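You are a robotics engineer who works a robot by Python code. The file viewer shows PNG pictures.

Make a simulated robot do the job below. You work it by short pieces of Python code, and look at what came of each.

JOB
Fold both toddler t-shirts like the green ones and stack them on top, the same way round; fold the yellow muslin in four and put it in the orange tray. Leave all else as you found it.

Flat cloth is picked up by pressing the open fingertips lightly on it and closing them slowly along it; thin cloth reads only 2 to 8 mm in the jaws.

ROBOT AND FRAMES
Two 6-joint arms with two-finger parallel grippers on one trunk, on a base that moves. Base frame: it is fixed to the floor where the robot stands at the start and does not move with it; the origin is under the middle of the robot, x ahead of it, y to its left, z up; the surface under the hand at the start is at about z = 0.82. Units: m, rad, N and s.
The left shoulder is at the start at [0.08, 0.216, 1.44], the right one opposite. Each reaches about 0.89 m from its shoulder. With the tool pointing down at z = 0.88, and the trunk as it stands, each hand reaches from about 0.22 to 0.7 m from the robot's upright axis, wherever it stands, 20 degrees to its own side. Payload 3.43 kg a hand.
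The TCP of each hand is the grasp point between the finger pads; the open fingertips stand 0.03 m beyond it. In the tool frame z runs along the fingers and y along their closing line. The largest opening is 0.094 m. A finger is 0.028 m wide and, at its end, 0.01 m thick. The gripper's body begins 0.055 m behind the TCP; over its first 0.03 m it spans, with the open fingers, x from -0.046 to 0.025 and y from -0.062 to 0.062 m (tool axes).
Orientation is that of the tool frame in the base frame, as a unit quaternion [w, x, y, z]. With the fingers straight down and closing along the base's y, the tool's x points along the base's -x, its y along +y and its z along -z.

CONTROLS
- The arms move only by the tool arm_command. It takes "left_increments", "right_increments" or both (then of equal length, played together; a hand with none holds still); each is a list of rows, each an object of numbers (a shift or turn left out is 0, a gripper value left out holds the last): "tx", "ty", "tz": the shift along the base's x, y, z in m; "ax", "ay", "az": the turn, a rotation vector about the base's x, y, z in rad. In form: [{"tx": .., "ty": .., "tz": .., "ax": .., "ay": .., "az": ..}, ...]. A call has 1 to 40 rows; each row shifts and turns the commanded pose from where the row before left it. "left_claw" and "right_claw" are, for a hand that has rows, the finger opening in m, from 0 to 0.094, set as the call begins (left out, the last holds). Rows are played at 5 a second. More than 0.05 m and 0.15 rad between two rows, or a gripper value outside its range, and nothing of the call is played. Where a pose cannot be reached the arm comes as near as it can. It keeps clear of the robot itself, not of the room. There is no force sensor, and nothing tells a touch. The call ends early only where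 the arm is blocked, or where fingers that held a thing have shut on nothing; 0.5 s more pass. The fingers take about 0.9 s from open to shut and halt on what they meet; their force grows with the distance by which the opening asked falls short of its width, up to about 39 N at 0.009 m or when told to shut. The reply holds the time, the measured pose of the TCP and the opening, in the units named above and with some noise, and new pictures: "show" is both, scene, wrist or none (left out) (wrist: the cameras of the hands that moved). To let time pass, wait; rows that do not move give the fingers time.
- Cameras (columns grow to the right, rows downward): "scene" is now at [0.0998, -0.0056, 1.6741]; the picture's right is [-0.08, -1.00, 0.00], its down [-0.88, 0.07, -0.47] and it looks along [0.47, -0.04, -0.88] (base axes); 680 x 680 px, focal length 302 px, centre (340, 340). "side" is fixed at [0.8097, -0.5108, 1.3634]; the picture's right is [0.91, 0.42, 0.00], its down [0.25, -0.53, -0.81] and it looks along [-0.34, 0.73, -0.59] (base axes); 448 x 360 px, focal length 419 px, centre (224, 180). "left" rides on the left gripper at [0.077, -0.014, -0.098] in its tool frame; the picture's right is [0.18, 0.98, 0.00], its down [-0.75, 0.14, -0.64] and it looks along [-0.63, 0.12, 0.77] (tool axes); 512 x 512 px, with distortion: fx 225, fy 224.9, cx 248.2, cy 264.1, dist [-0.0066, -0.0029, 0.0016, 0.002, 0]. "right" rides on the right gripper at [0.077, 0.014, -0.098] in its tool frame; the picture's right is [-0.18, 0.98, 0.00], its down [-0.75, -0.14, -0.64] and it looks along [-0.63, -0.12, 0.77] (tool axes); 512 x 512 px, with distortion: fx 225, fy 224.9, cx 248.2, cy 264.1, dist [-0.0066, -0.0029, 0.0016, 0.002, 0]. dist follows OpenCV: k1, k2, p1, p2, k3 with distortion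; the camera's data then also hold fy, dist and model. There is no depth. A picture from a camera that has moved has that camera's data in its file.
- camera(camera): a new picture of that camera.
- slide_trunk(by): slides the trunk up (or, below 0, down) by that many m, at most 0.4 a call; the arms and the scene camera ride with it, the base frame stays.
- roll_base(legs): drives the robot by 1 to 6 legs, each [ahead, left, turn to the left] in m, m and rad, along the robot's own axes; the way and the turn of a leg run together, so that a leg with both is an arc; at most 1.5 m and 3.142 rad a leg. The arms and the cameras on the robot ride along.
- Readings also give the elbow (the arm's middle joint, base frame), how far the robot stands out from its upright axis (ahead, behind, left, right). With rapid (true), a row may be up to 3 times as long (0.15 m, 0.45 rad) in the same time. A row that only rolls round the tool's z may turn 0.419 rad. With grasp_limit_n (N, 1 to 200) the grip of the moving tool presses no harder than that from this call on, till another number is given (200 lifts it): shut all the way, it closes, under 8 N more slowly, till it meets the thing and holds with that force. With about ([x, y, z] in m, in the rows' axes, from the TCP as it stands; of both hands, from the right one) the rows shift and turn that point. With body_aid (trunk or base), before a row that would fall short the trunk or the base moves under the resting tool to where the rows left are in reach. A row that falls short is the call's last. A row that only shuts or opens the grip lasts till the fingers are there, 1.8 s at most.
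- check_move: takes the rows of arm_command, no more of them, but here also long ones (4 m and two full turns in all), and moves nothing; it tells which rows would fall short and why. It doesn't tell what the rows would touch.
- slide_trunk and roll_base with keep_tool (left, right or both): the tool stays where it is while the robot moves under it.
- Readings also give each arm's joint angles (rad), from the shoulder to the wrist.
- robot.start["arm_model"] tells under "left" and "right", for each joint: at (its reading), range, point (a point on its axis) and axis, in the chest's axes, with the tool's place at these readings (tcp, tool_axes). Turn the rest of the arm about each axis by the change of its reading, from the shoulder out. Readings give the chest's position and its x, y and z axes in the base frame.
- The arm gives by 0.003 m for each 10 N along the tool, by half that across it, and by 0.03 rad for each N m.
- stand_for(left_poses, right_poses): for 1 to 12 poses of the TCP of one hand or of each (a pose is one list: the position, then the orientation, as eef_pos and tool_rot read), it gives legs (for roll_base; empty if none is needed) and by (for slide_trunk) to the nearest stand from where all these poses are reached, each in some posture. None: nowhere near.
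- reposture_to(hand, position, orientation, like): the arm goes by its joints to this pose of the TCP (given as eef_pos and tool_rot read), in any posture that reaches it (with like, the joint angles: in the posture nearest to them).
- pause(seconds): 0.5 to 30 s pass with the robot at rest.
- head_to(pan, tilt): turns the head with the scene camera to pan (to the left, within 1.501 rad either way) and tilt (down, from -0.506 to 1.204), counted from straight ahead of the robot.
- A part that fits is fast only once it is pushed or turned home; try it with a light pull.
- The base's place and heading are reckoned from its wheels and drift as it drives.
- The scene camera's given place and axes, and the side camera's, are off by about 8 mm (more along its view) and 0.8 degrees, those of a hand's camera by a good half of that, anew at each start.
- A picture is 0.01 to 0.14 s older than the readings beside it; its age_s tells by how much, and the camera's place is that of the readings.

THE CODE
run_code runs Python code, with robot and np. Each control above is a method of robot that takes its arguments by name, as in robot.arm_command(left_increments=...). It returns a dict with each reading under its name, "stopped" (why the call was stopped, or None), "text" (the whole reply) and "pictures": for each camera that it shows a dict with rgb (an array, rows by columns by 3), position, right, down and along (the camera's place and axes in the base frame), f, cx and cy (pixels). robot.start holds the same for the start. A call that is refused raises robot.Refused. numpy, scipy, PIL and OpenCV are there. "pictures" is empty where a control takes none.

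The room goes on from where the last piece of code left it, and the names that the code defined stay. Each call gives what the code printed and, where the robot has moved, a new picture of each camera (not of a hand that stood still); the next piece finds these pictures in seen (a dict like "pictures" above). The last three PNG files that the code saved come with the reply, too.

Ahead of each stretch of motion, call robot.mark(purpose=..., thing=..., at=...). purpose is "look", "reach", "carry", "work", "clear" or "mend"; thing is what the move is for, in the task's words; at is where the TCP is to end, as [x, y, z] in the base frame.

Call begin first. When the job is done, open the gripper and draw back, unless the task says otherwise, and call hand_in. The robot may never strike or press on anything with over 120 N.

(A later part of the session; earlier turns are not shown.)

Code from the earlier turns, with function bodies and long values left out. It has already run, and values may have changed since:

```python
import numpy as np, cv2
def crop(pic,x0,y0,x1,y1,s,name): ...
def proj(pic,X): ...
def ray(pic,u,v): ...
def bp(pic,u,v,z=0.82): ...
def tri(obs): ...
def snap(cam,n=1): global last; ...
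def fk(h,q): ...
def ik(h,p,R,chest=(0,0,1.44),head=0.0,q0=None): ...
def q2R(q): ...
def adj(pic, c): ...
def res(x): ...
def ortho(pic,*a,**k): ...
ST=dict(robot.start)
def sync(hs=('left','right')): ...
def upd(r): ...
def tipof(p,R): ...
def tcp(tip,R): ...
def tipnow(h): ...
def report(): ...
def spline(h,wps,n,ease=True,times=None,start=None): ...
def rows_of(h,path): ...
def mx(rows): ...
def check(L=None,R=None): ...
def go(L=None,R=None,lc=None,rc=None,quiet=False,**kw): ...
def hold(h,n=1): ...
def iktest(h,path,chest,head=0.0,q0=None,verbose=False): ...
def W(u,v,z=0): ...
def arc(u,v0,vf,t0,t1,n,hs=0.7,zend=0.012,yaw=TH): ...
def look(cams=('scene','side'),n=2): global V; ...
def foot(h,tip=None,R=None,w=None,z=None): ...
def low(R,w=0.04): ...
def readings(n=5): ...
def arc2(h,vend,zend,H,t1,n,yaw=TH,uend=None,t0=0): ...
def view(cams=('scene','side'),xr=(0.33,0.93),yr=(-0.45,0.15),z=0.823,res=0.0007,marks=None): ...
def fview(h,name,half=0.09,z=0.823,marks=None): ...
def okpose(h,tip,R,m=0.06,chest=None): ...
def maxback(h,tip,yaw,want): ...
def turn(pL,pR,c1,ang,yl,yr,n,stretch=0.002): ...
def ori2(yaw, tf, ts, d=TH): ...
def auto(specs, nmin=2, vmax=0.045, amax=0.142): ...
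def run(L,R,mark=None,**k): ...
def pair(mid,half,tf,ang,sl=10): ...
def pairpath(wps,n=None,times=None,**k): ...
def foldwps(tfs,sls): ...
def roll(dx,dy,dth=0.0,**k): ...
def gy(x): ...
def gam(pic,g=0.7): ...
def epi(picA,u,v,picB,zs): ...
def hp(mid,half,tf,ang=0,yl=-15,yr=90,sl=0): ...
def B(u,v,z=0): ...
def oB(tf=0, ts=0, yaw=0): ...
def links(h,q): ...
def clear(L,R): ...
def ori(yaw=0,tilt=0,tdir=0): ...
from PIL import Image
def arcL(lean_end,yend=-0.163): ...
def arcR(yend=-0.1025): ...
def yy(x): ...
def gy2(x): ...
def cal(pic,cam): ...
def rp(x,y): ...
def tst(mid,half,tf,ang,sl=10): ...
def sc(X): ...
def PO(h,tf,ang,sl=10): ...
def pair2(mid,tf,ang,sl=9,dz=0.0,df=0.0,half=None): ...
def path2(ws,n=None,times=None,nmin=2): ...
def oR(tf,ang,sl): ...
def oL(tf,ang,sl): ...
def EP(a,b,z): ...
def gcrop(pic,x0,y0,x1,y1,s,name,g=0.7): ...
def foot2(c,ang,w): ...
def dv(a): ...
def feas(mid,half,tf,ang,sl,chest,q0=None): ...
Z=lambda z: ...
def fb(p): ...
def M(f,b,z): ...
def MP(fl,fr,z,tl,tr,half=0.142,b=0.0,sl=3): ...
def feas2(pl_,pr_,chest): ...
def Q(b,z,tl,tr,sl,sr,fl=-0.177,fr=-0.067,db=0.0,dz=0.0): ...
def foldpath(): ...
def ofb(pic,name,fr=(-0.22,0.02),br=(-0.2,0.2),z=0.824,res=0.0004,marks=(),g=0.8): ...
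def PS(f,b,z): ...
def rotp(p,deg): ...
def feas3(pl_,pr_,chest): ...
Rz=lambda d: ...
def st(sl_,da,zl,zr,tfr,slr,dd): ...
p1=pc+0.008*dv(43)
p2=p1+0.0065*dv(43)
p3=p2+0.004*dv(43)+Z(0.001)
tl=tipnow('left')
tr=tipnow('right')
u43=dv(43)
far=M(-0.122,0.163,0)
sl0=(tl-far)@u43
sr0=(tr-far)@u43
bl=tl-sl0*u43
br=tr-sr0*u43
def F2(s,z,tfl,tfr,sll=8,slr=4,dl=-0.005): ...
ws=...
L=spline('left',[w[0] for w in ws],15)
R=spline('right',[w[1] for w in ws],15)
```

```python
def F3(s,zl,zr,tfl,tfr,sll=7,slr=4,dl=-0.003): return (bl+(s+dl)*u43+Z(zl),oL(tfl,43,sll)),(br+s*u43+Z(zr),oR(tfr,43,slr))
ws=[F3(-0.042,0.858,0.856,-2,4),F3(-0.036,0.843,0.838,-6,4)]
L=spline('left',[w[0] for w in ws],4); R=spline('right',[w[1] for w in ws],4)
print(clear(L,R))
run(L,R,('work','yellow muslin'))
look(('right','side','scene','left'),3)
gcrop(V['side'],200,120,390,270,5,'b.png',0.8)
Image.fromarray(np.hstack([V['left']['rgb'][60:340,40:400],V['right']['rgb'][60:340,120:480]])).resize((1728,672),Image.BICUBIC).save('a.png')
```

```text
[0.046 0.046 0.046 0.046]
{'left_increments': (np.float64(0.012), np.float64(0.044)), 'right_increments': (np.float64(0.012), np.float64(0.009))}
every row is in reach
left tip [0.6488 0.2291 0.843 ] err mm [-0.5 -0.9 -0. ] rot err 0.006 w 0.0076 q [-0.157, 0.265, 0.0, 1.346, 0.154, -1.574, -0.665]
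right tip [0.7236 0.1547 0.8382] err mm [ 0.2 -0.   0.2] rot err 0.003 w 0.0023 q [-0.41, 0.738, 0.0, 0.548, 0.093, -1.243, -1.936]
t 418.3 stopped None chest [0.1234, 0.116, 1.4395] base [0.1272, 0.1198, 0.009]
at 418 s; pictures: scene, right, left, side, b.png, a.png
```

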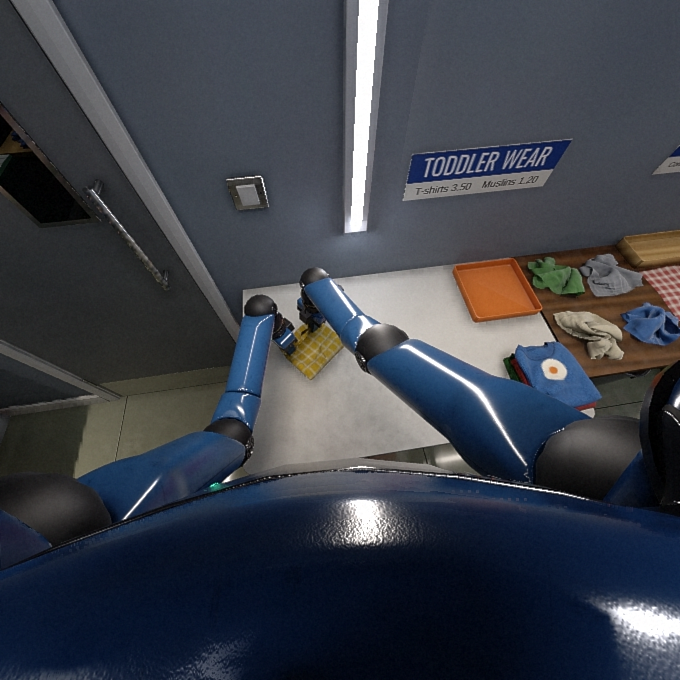

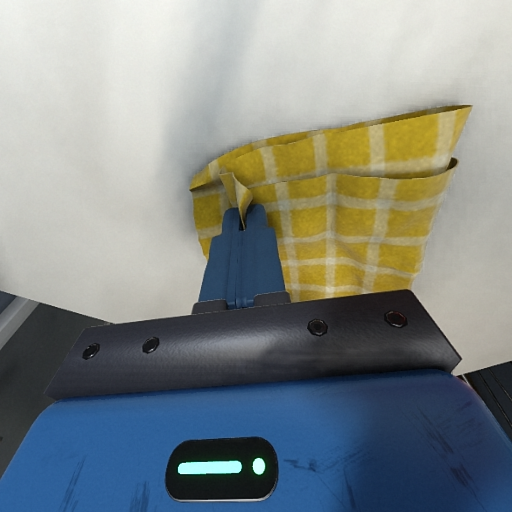

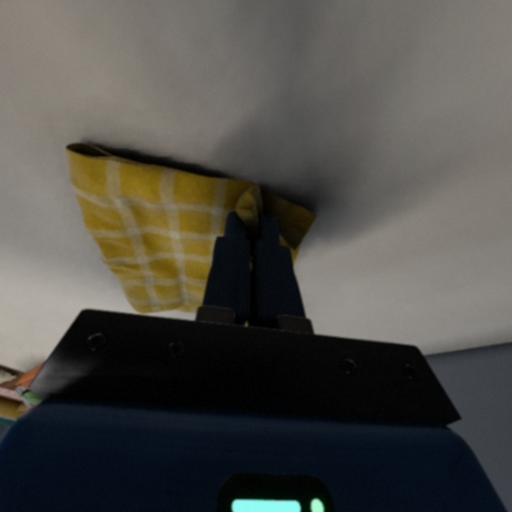

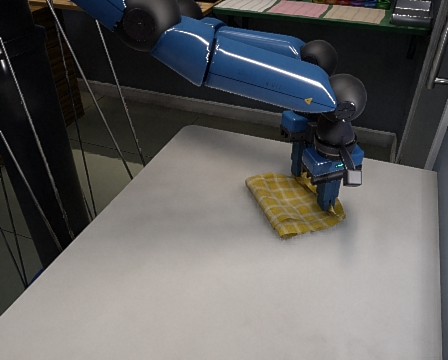

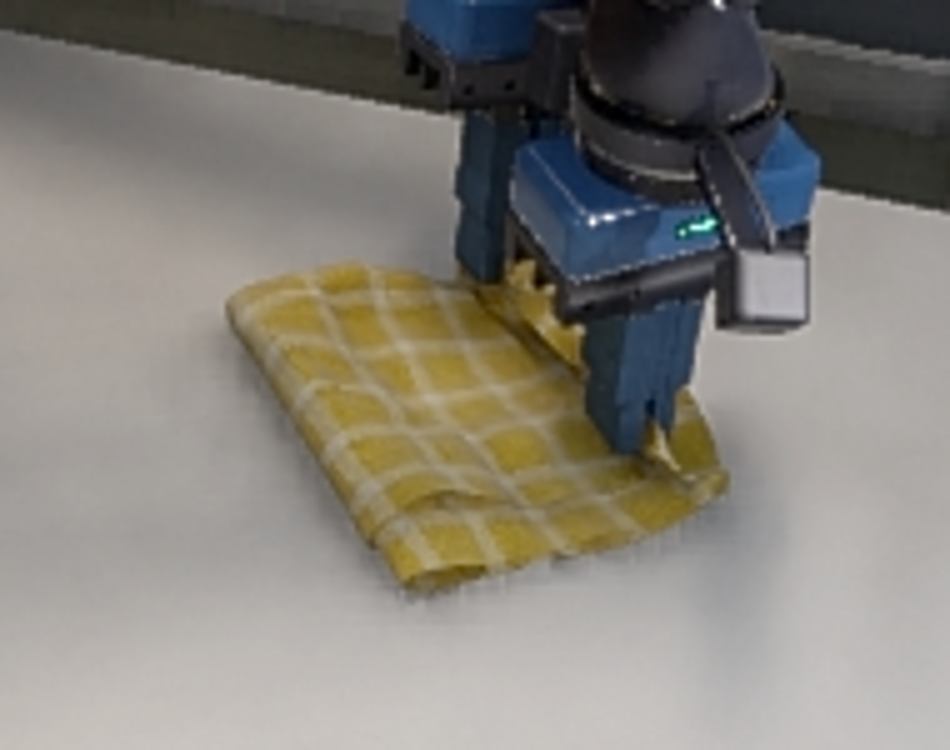

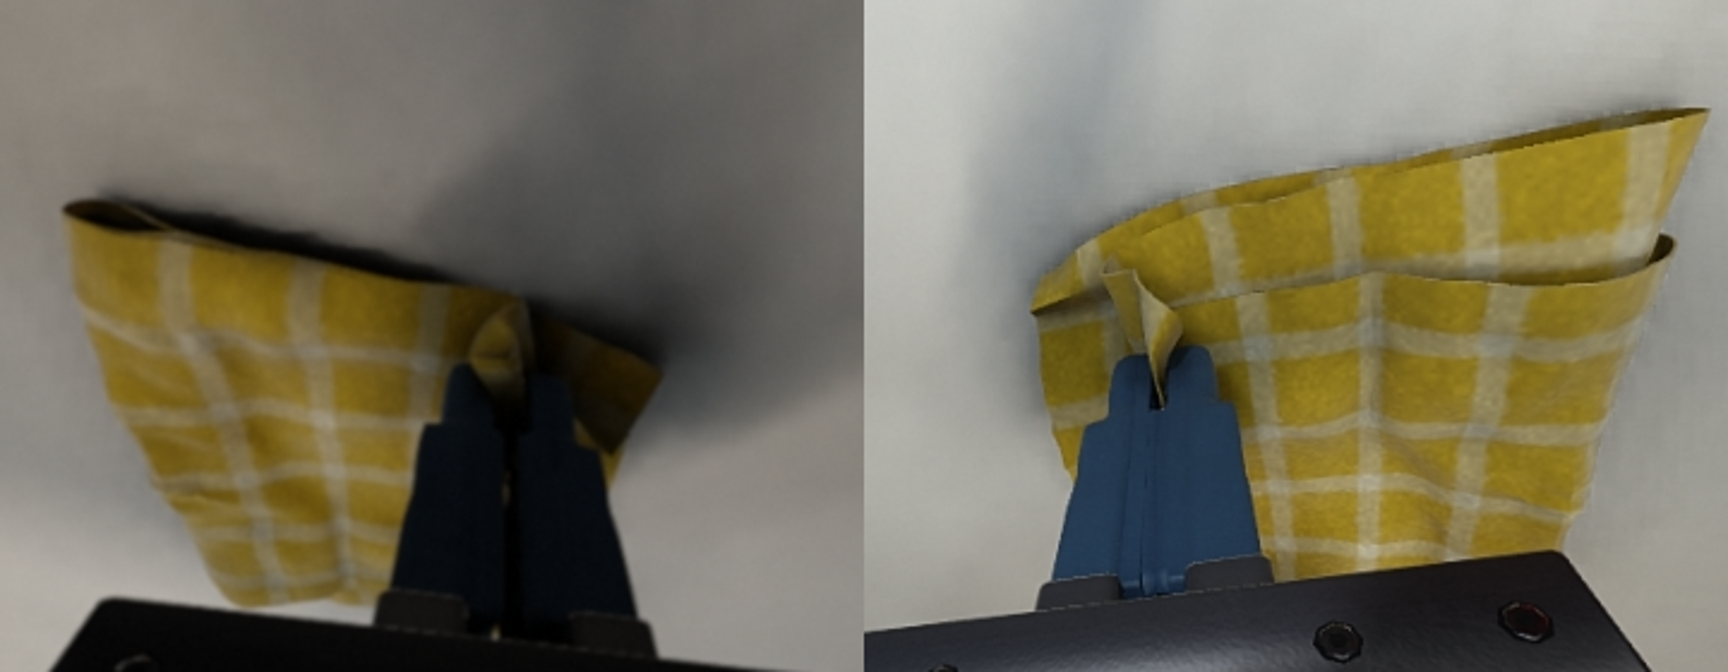

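```python
w0=F3(-0.036,0.843,0.838,-6,4)
ws=[F3(-0.028,0.845,0.840,-5,6),F3(-0.012,0.849,0.845,-2,11),F3(-0.006,0.866,0.862,0,12),F3(-0.03,0.895,0.892,3,8)]
L=[w0[0]]*3+spline('left',[w[0] for w in ws],8); R=[w0[1]]*3+spline('right',[w[1] for w in ws],8)
print(clear(L,R).min())
run(L,R,('clear','yellow muslin'),lc=0.028,rc=0.024)
look(('right','side','scene','left'),3)
gcrop(V['side'],210,130,390,270,5.4,'b.png',0.8)
Image.fromarray(np.hstack([V['left']['rgb'][60:340,40:400],V['right']['rgb'][60:340,120:480]])).resize((1728,672),Image.BICUBIC).save('a.png')
ofb(V['scene'],'c.png',(-0.26,0.02),(-0.06,0.22),0.828,0.00035,foot('right')+foot('left'));
```

```text
0.046
{'left_increments': (np.float64(0.013), np.float64(0.031)), 'right_increments': (np.float64(0.014), np.float64(0.045))}
every row is in reach
left tip [0.6536 0.2333 0.8944] err mm [ 0.  -0.8 -0.6] rot err 0.004 w 0.0277 q [-0.211, 0.216, 0.0, 1.578, 0.028, -1.662, -0.618]
right tip [0.7277 0.1584 0.8919] err mm [-0.1 -0.6 -0.1] rot err 0.007 w 0.0243 q [-0.401, 0.609, 0.0, 0.953, 0.117, -1.452, -1.925]
t 421.5 stopped None chest [0.1239, 0.1163, 1.4395] base [0.1272, 0.1198, 0.009]
at 422 s; pictures: scene, right, left, side, b.png, a.png, c.png
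```

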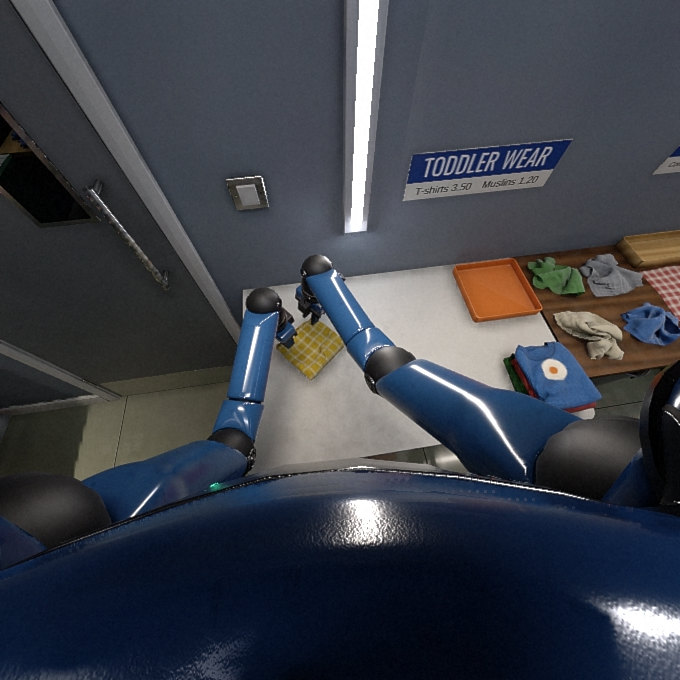

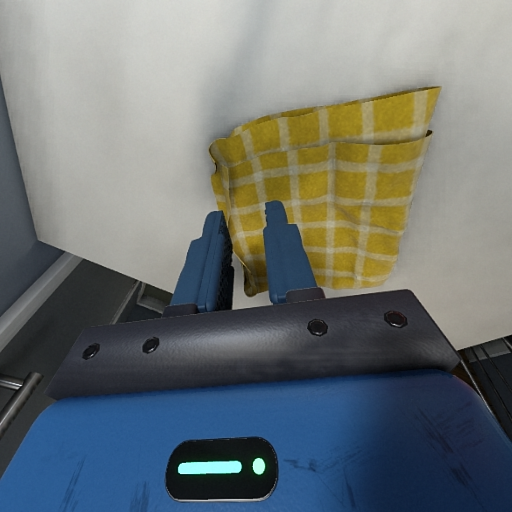

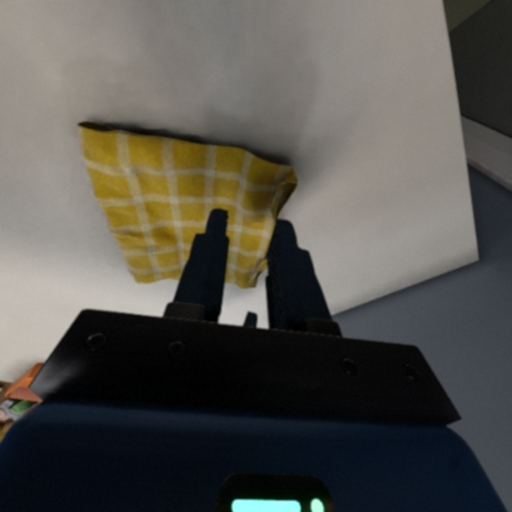

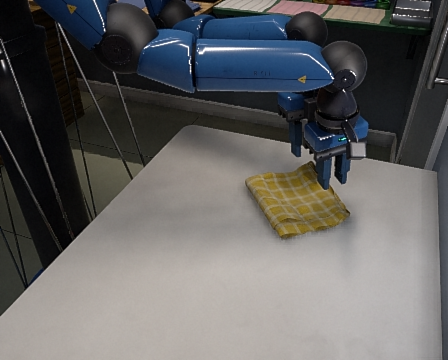

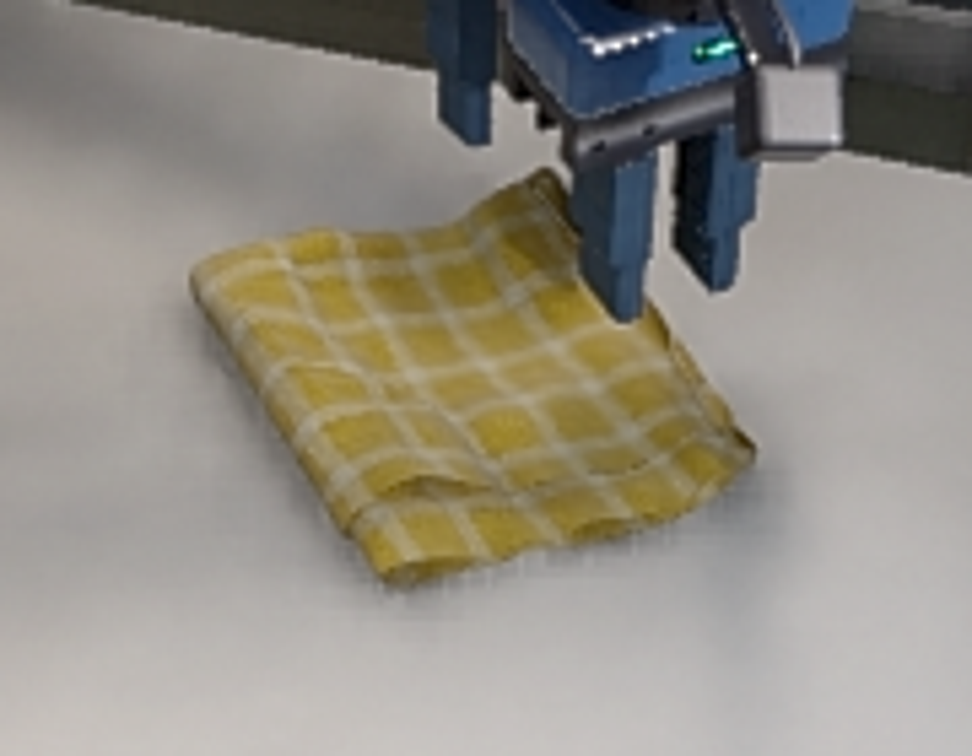

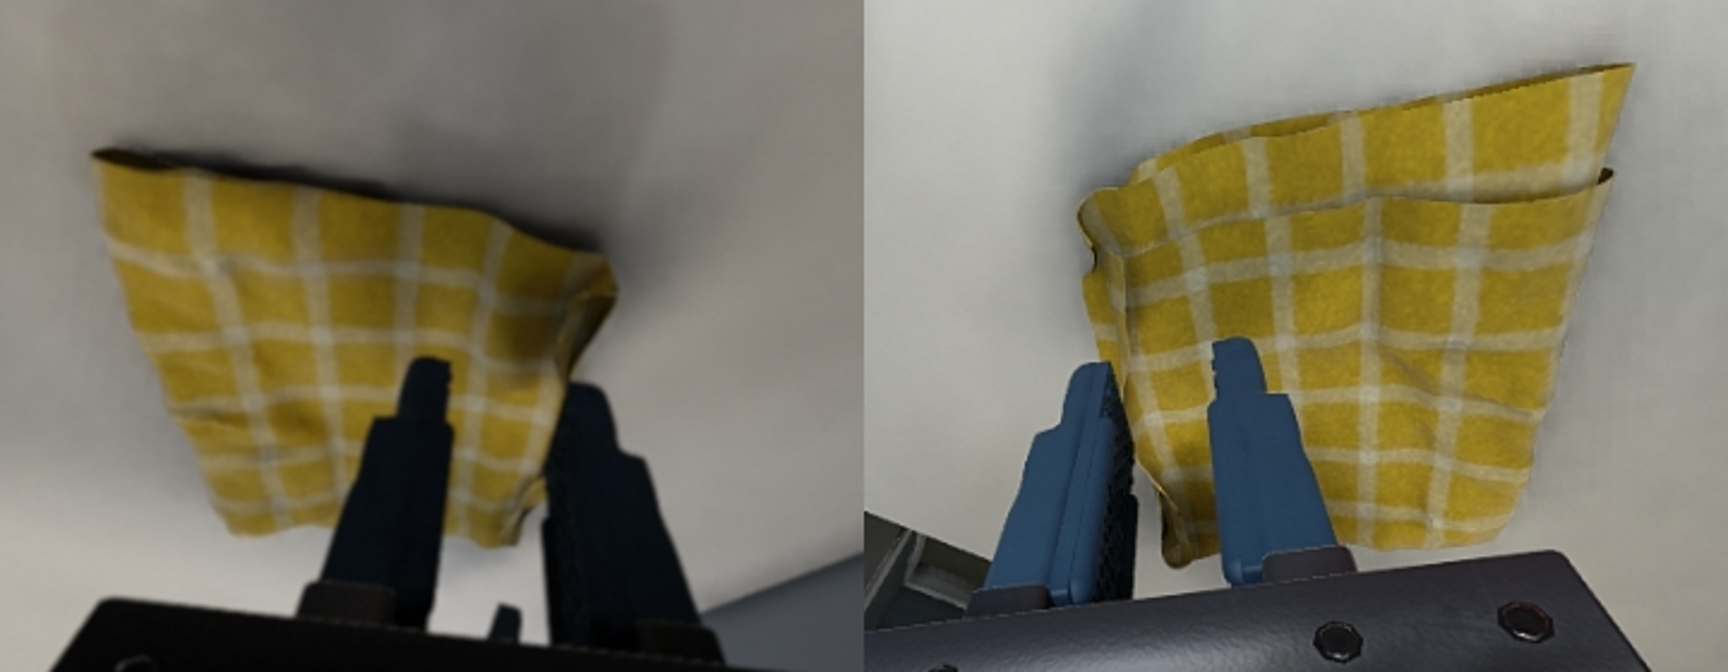

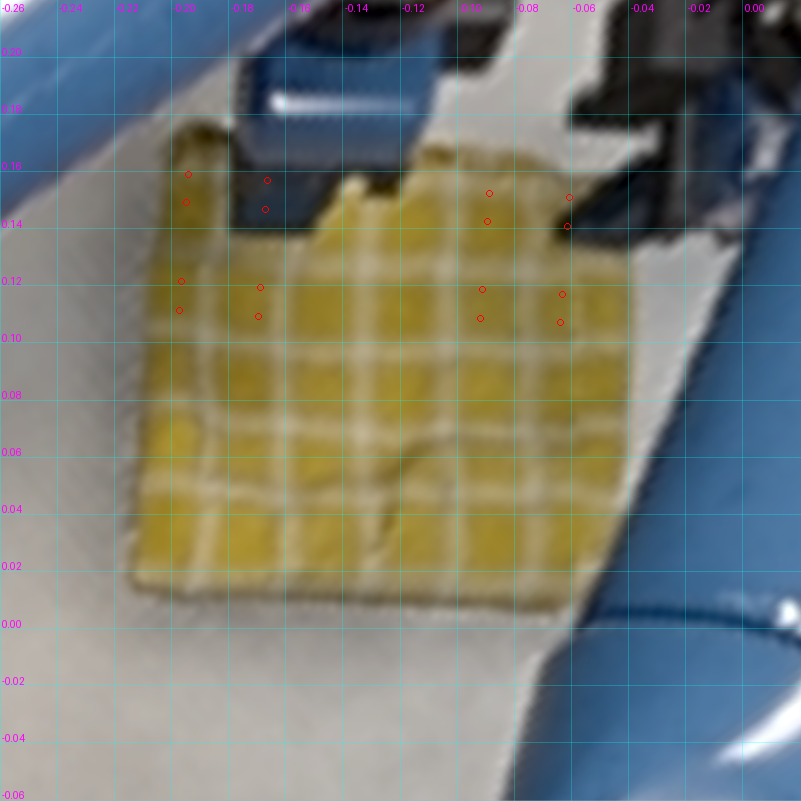

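```python
chn=np.array(ST['chest position'])
def N(bl_,br_,z,tf,sll=4,slr=0,fl=-0.195,fr=-0.083): return (M(fl,bl_,z),oL(tf,44,sll)),(M(fr,br_,z),oR(tf,44,slr))
print(feas3(*N(0.027,0.021,0.82,3.5),chn),feas3(*N(0.045,0.039,0.82,8),chn))
pa,pb=N(0.027,0.021,0.866,3.5)
L,R=auto({'left':([pa],None),'right':([pb],None)},nmin=6)
print(clear(L,R))
run(L,R,('reach','yellow muslin'),lc=0.04,rc=0.04)
look(('right','side','scene','left'),3)
ofb(V['right'],'a.png',(-0.16,-0.01),(-0.03,0.10),0.826,0.0002,foot('right'))
ofb(V['left'],'b.png',(-0.25,-0.10),(-0.03,0.10),0.826,0.0002,foot('left'),0.6)
ofb(V['scene'],'c.png',(-0.26,0.02),(-0.06,0.22),0.828,0.00035,foot('right')+foot('left'));
```

```text
([0.49, 0.55], 0.022, (3, 2)) ([0.53, 0.62], 0.022, (3, 2))
[0.045 0.041 0.036 0.031 0.026 0.022]
{'left_increments': (np.float64(0.023), np.float64(0.012)), 'right_increments': (np.float64(0.022), np.float64(0.022))}
every row is in reach
left tip [0.5701 0.1637 0.8652] err mm [-0.7 -1.  -0.8] rot err 0.003 w 0.0395 q [-0.456, 0.08, 0.0, 1.663, -0.031, -1.656, -0.365]
right tip [0.6481 0.0832 0.8658] err mm [-0.6 -0.9 -0.2] rot err 0.006 w 0.0403 q [-0.368, 0.307, 0.0, 1.363, 0.026, -1.611, -1.958]
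t 423.2 stopped None chest [0.1233, 0.1159, 1.4395] base [0.1272, 0.1198, 0.009]
at 423 s; pictures: scene, right, left, side, a.png, b.png, c.png
```

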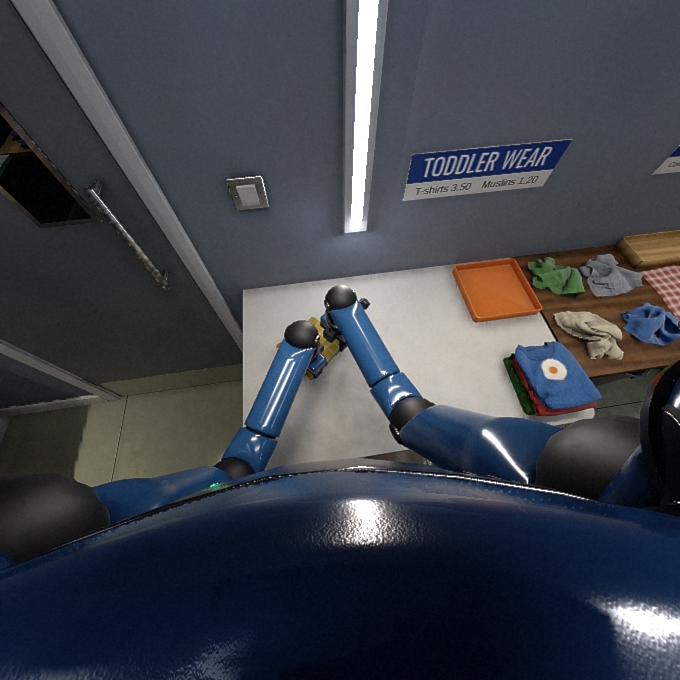

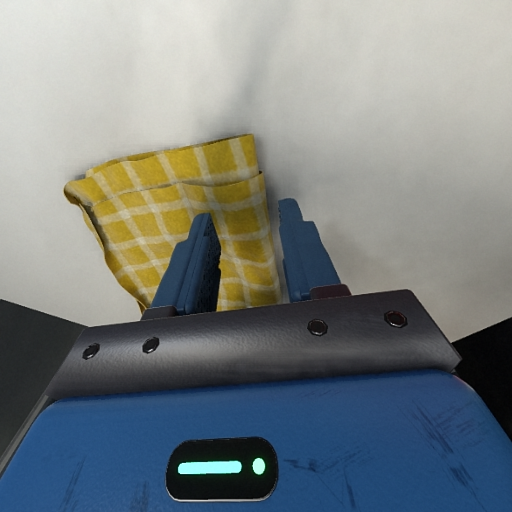

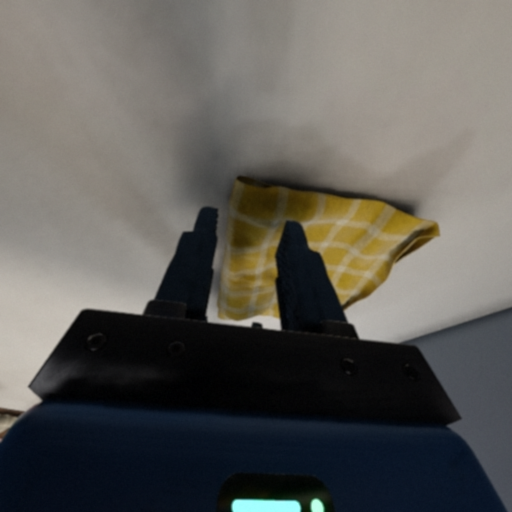

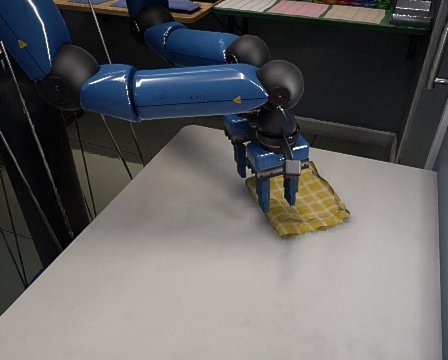

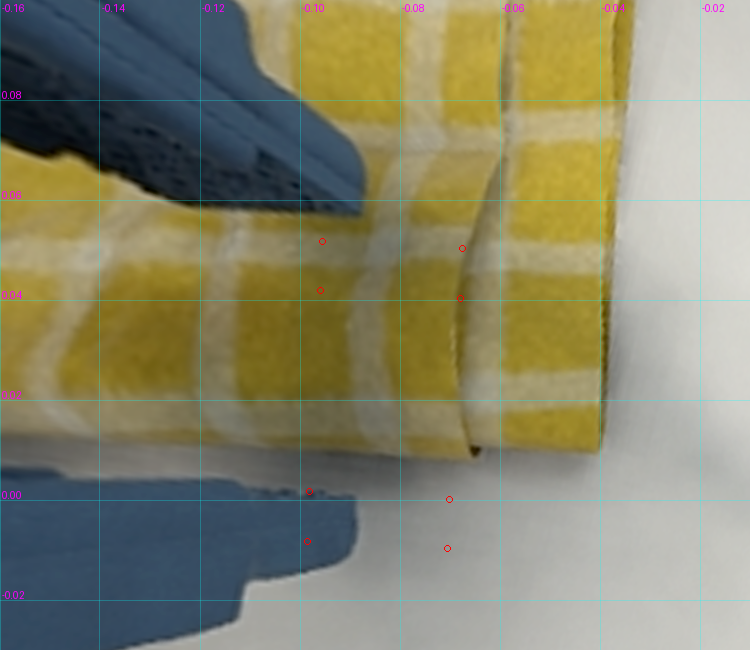

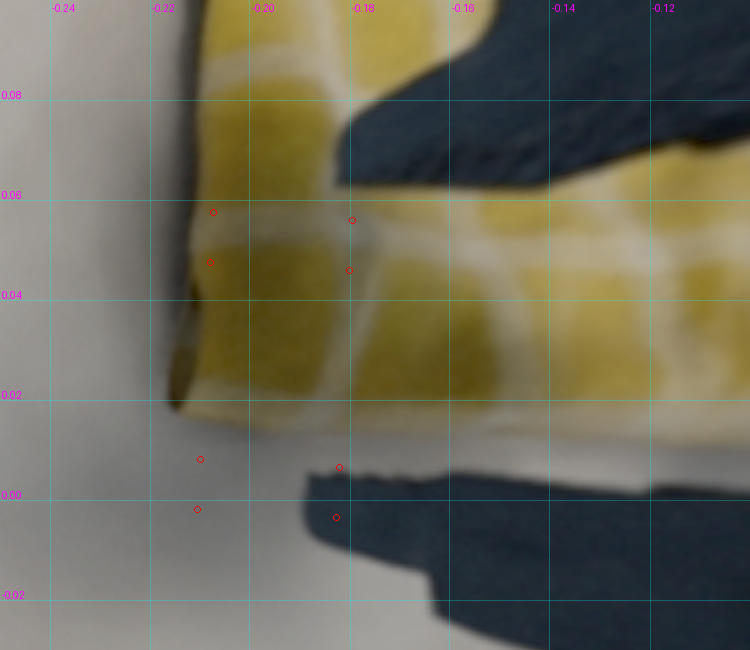

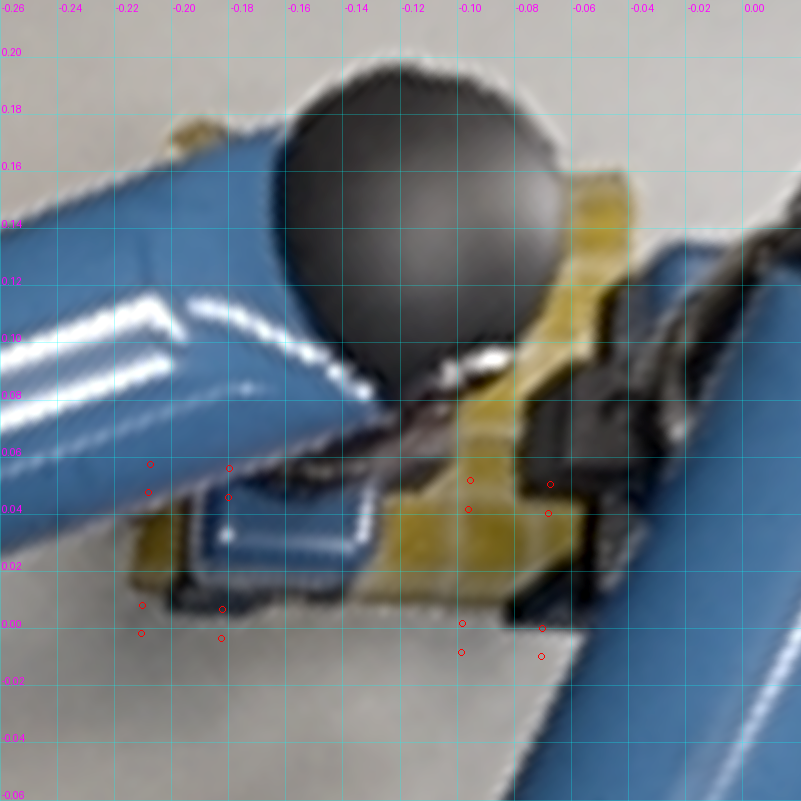

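```python
def N2(db,z,tf): return (M(-0.196,0.0265+db,z+0.001),oL(tf,44.5,3)),(M(-0.074,0.0215+db,z),oR(tf,45,0))
a,b=N2(0,0.836,4); pa,pb=N2(0,0.819,4)
L=spline('left',[a,pa],6,times=[1,2]); R=spline('right',[b,pb],6,times=[1,2])
print(clear(L,R).min())
run(L,R,('reach','yellow muslin'),lc=0.034,rc=0.034)
pa,pb=N2(0.007,0.819,6.3)
run(spline('left',[pa],2),spline('right',[pb],2),('reach','yellow muslin'),lc=0.02,rc=0.02)
look(('right','left'),3)
Image.fromarray(np.hstack([V['left']['rgb'][130:320,130:370],V['right']['rgb'][130:320,130:370]])).resize((1680,665),Image.BICUBIC).save('c.png')
pa,pb=N2(0.012,0.8198,7)
run(spline('left',[pa],4),spline('right',[pb],4),('reach','yellow muslin'),lc=0.0,rc=0.0)
look(('right','left','side'),3)
Image.fromarray(np.hstack([V['left']['rgb'][130:320,130:370],V['right']['rgb'][130:320,130:370]])).resize((1680,665),Image.BICUBIC).save('a.png')
gcrop(V['side'],210,130,390,270,5.4,'b.png',0.8)
```

```text
0.024
{'left_increments': (np.float64(0.011), np.float64(0.009)), 'right_increments': (np.float64(0.012), np.float64(0.008))}
every row is in reach
left tip [0.5698 0.164  0.8225] err mm [-0.1 -1.   2.5] rot err 0.008 w 0.0334 q [-0.466, 0.087, 0.0, 1.518, -0.047, -1.529, -0.344]
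right tip [0.6556 0.0782 0.8216] err mm [-0.1  0.2  2.6] rot err 0.006 w 0.0346 q [-0.354, 0.335, 0.0, 1.183, 0.024, -1.454, -1.995]
t 424.5 stopped None chest [0.1226, 0.1161, 1.4398] base [0.1272, 0.1198, 0.009]
{'left_increments': (np.float64(0.003), np.float64(0.02)), 'right_increments': (np.float64(0.003), np.float64(0.02))}
every row is in reach
left tip [0.5721 0.1661 0.8226] err mm [-2.3 -3.9  2.6] rot err 0.01 w 0.0205 q [-0.471, 0.089, 0.0, 1.515, -0.077, -1.522, -0.337]
right tip [0.6585 0.0813 0.8217] err mm [-1.8 -1.9  2.7] rot err 0.006 w 0.019 q [-0.351, 0.328, 0.0, 1.19, 0.042, -1.424, -2.0]
t 425.5 stopped None chest [0.1211, 0.1146, 1.4395] base [0.1272, 0.1197, 0.009]
{'left_increments': (np.float64(0.001), np.float64(0.004)), 'right_increments': (np.float64(0.001), np.float64(0.004))}
every row is in reach
left tip [0.578  0.1723 0.8225] err mm [-0.1 -1.6  1.7] rot err 0.006 w 0.0087 q [-0.468, 0.089, 0.0, 1.515, -0.101, -1.51, -0.337]
right tip [0.6634 0.0869 0.822 ] err mm [-0.5 -0.1  2.2] rot err 0.006 w 0.0084 q [-0.353, 0.33, 0.0, 1.187, 0.051, -1.401, -1.998]
t 426.8 stopped None chest [0.1221, 0.1159, 1.4395] base [0.1273, 0.1198, 0.009]
at 427 s; pictures: scene, right, left, side, c.png, a.png, b.png
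```

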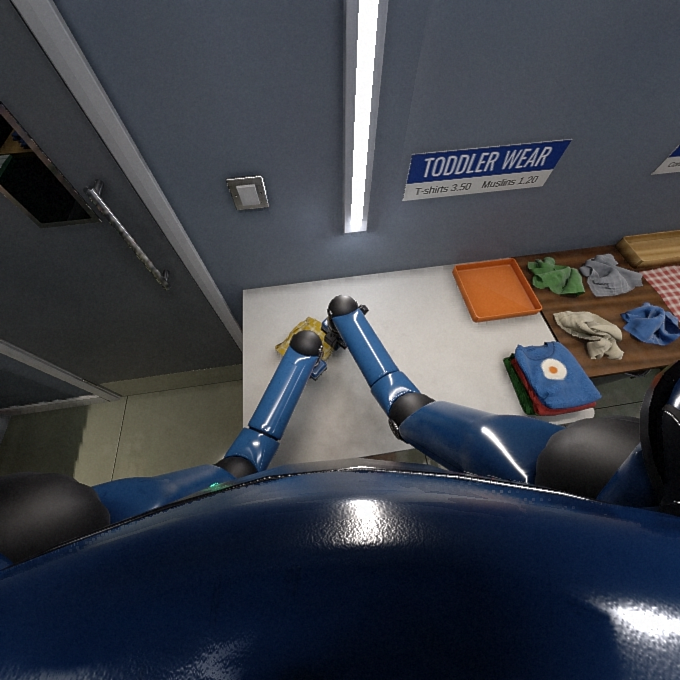

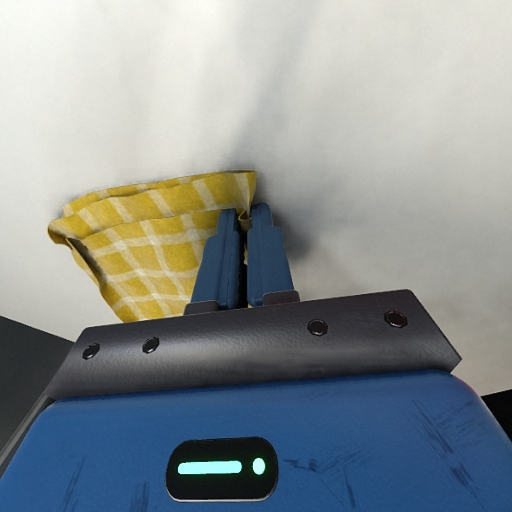

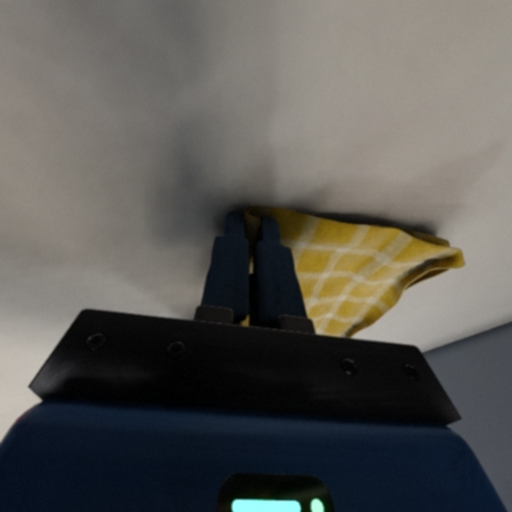

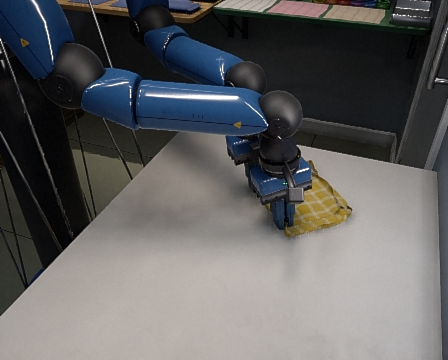

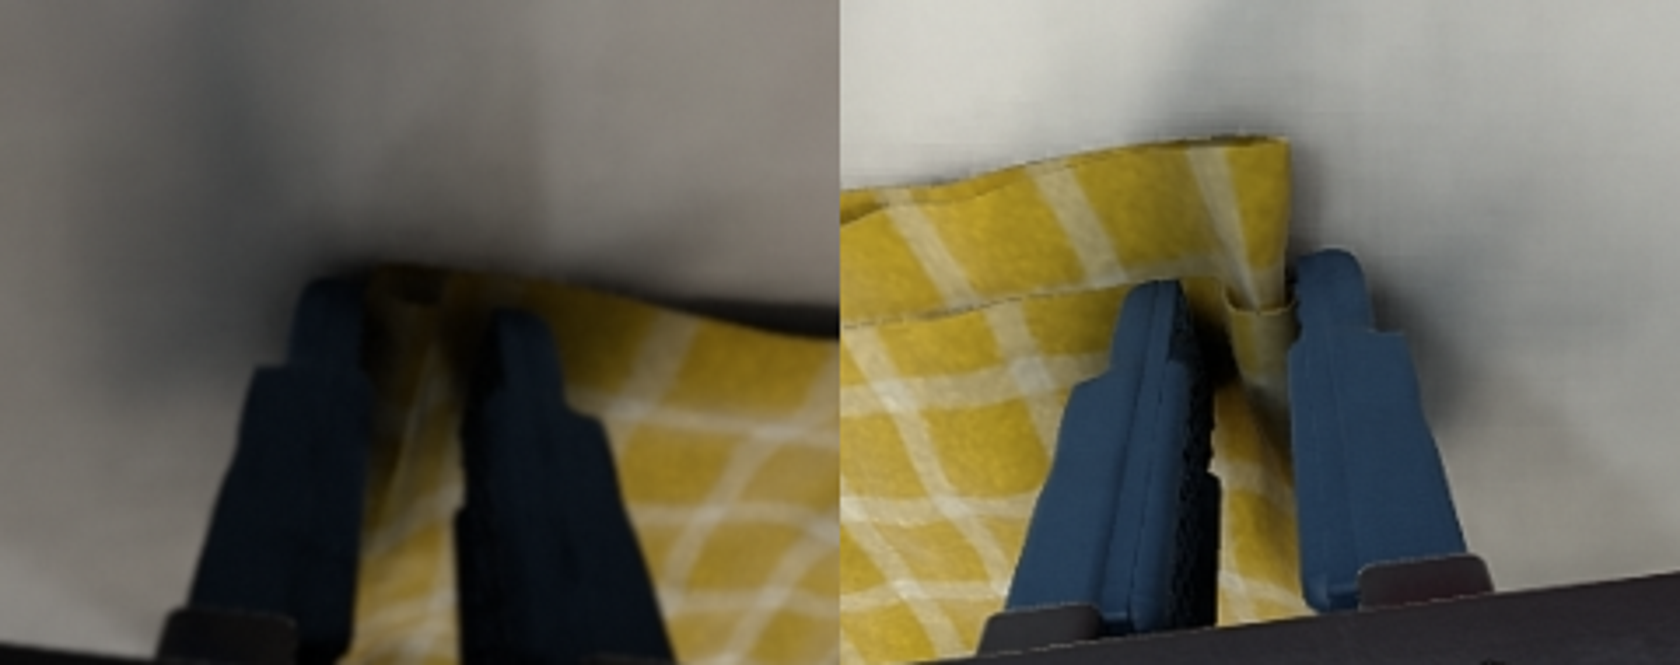

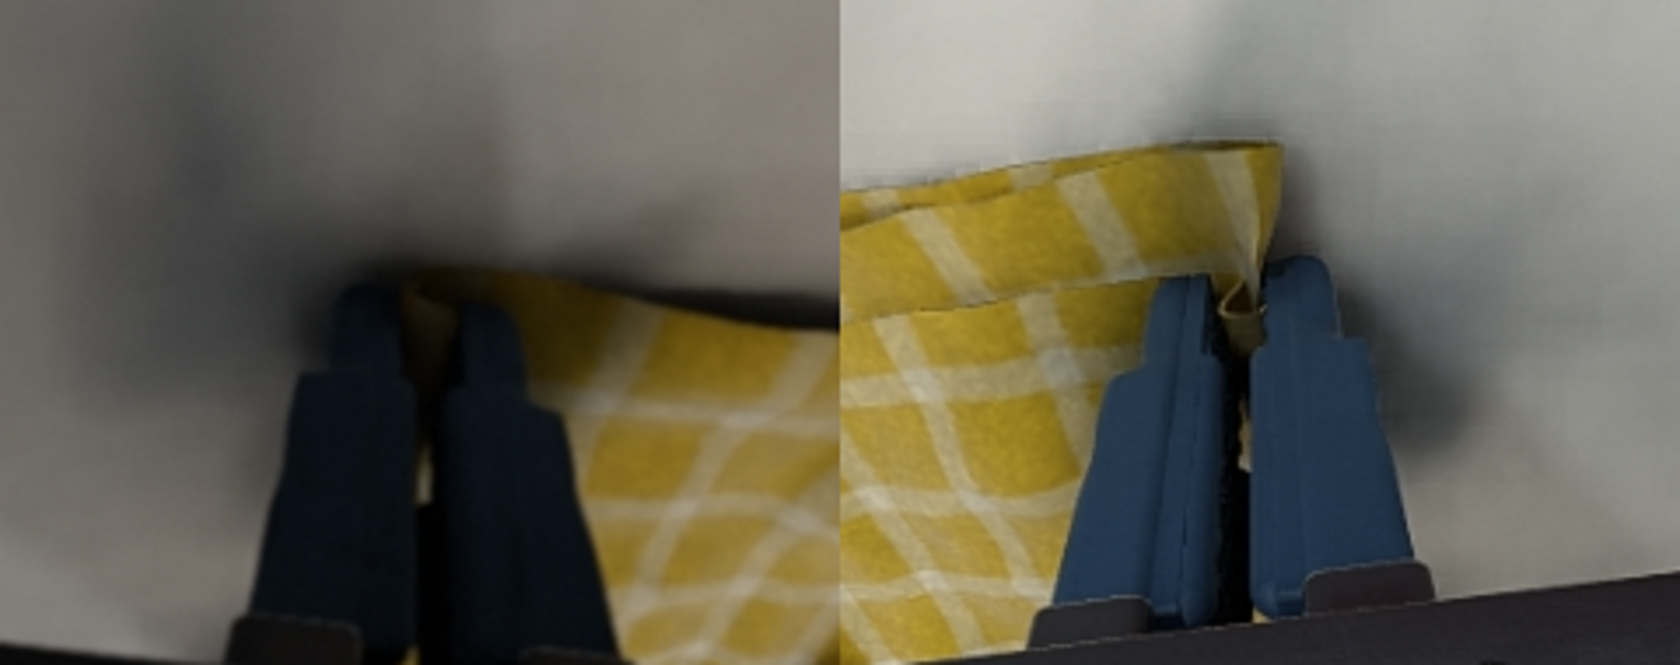

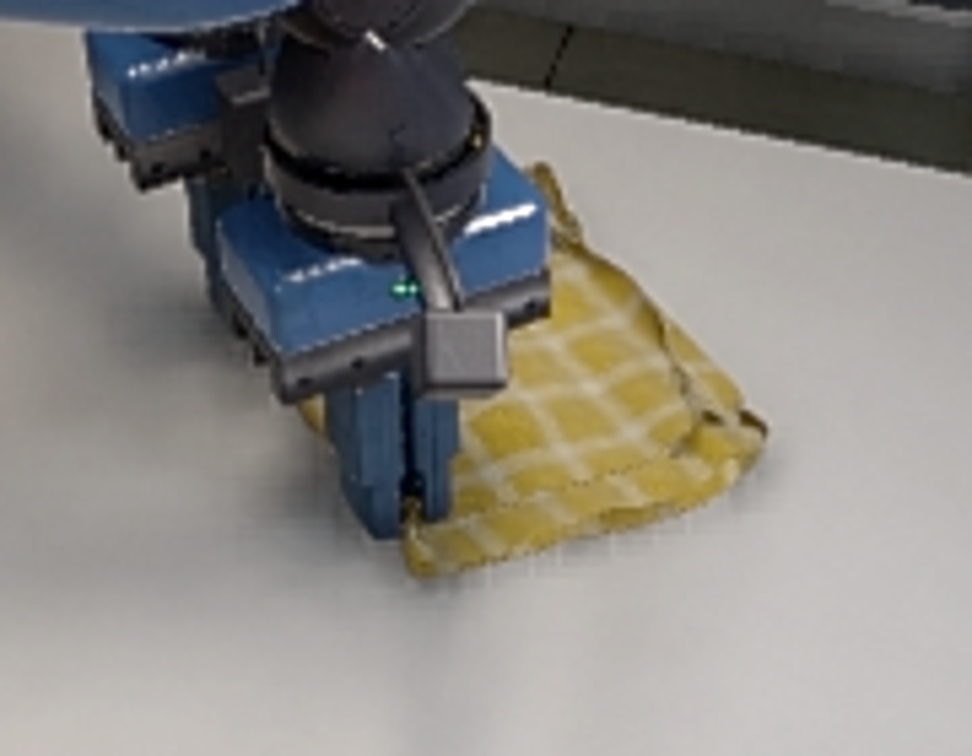

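```python
tl=tipnow('left'); tr=tipnow('right'); mid0=(tl+tr)/2; HS=np.linalg.norm((tl-tr)[:2])/2; A0=np.degrees(np.arctan2(*(tl-tr)[[1,0]]))-90; print(mid0,HS,A0)
a,b=pair(np.r_[mid0[:2],0.868]+0.008*dv(A0),HS,13,A0,1.5)
L=spline('left',[a],5); R=spline('right',[b],5)
print(clear(L,R).min())
run(L,R,('carry','yellow muslin'))
look(('right','left','side'),3)
Image.fromarray(np.hstack([V['left']['rgb'][100:330,170:480],V['right']['rgb'][100:330,20:330]])).resize((1736,644),Image.BICUBIC).save('a.png')
gcrop(V['side'],210,130,390,270,5.4,'b.png',0.8)
```

```text
[0.62081919 0.13039851 0.8203    ] 0.06105120801425641 44.65312570751274
0.024
{'left_increments': (np.float64(0.012), np.float64(0.027)), 'right_increments': (np.float64(0.012), np.float64(0.027))}
every row is in reach
left tip [0.5834 0.178  0.8683] err mm [-0.3 -1.6  0.3] rot err 0.003 w 0.008 q [-0.513, 0.089, 0.0, 1.646, -0.213, -1.642, -0.314]
right tip [0.6694 0.092  0.8681] err mm [ 0.1 -0.5  0.2] rot err 0.006 w 0.0084 q [-0.325, 0.284, 0.0, 1.388, 0.12, -1.484, -2.016]
t 428.3 stopped None chest [0.1234, 0.116, 1.4395] base [0.1272, 0.1198, 0.009]
at 428 s; pictures: scene, right, left, side, a.png, b.png
```

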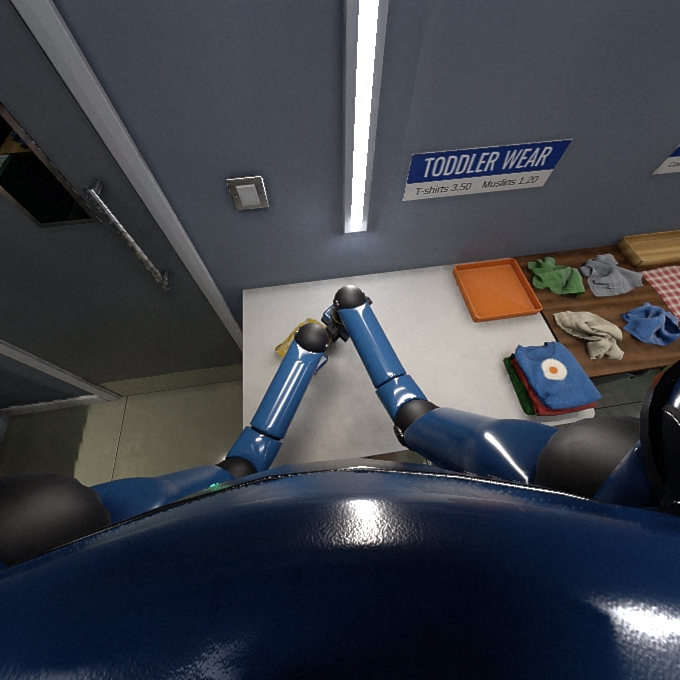

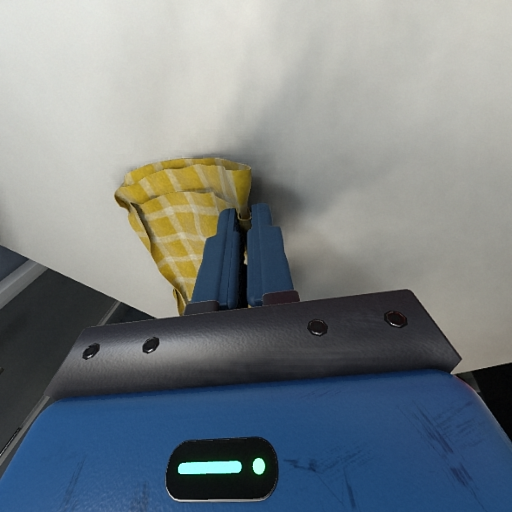

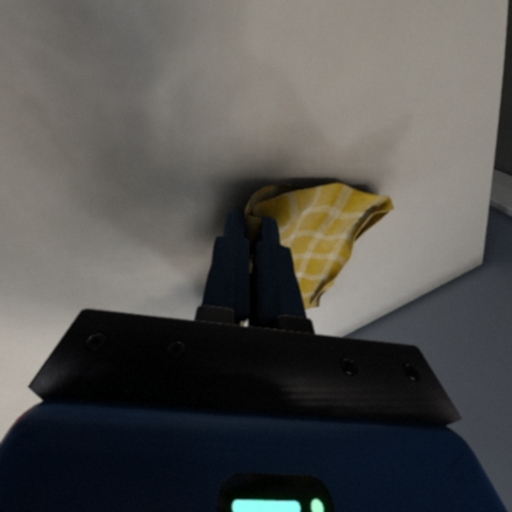

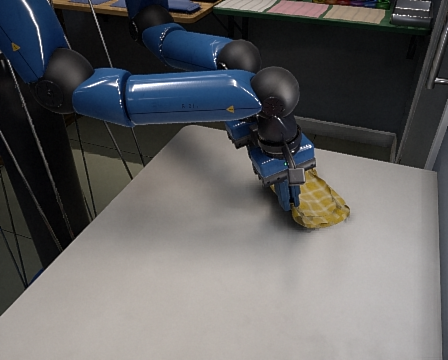

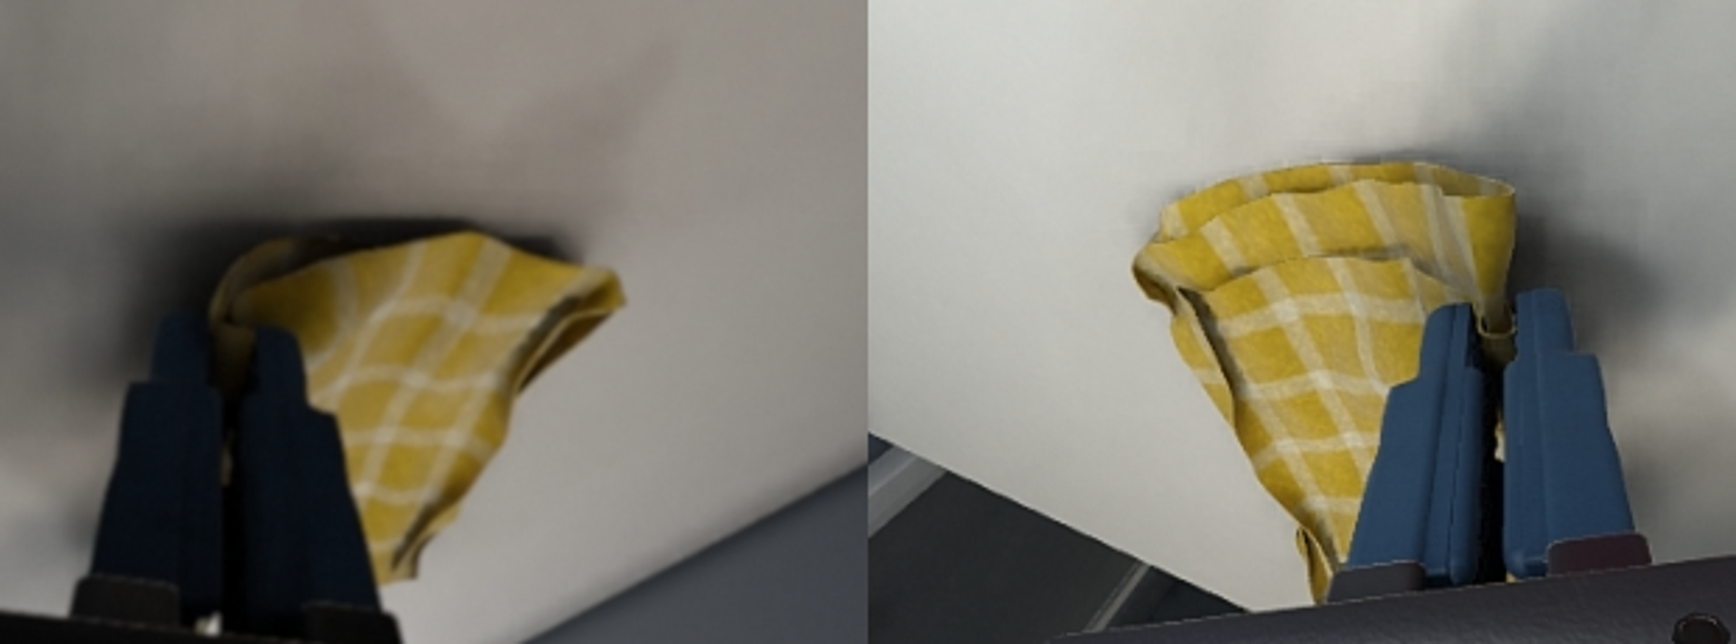

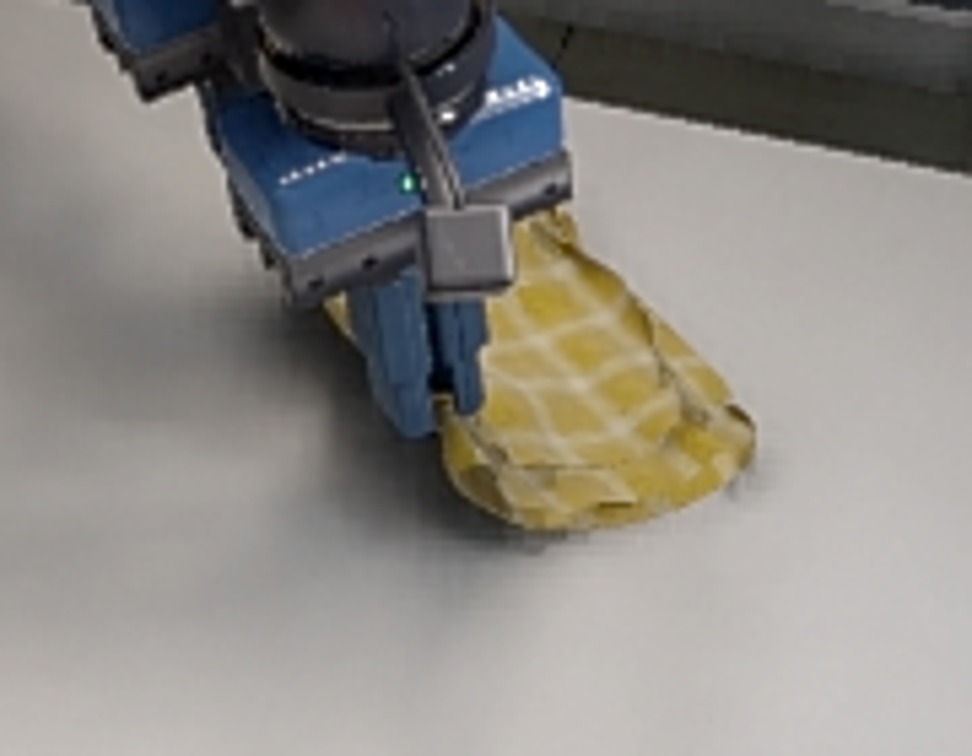

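```python
look(('scene',),4)
ortho(V['scene'],'a.png',xr=(0.62,1.02),yr=(-0.70,-0.30),z=0.858,res=0.0005,grid=0.05)
ortho(V['scene'],'b.png',xr=(0.25,1.05),yr=(-0.75,0.05),z=0.82,res=0.001,grid=0.1)
ortho(cal(robot.start['pictures']['scene'],'scene'),'c.png',xr=(0.62,1.02),yr=(-0.70,-0.30),z=0.858,res=0.0005,grid=0.05)
```

```text
at 428 s; pictures: a.png, b.png, c.png
```

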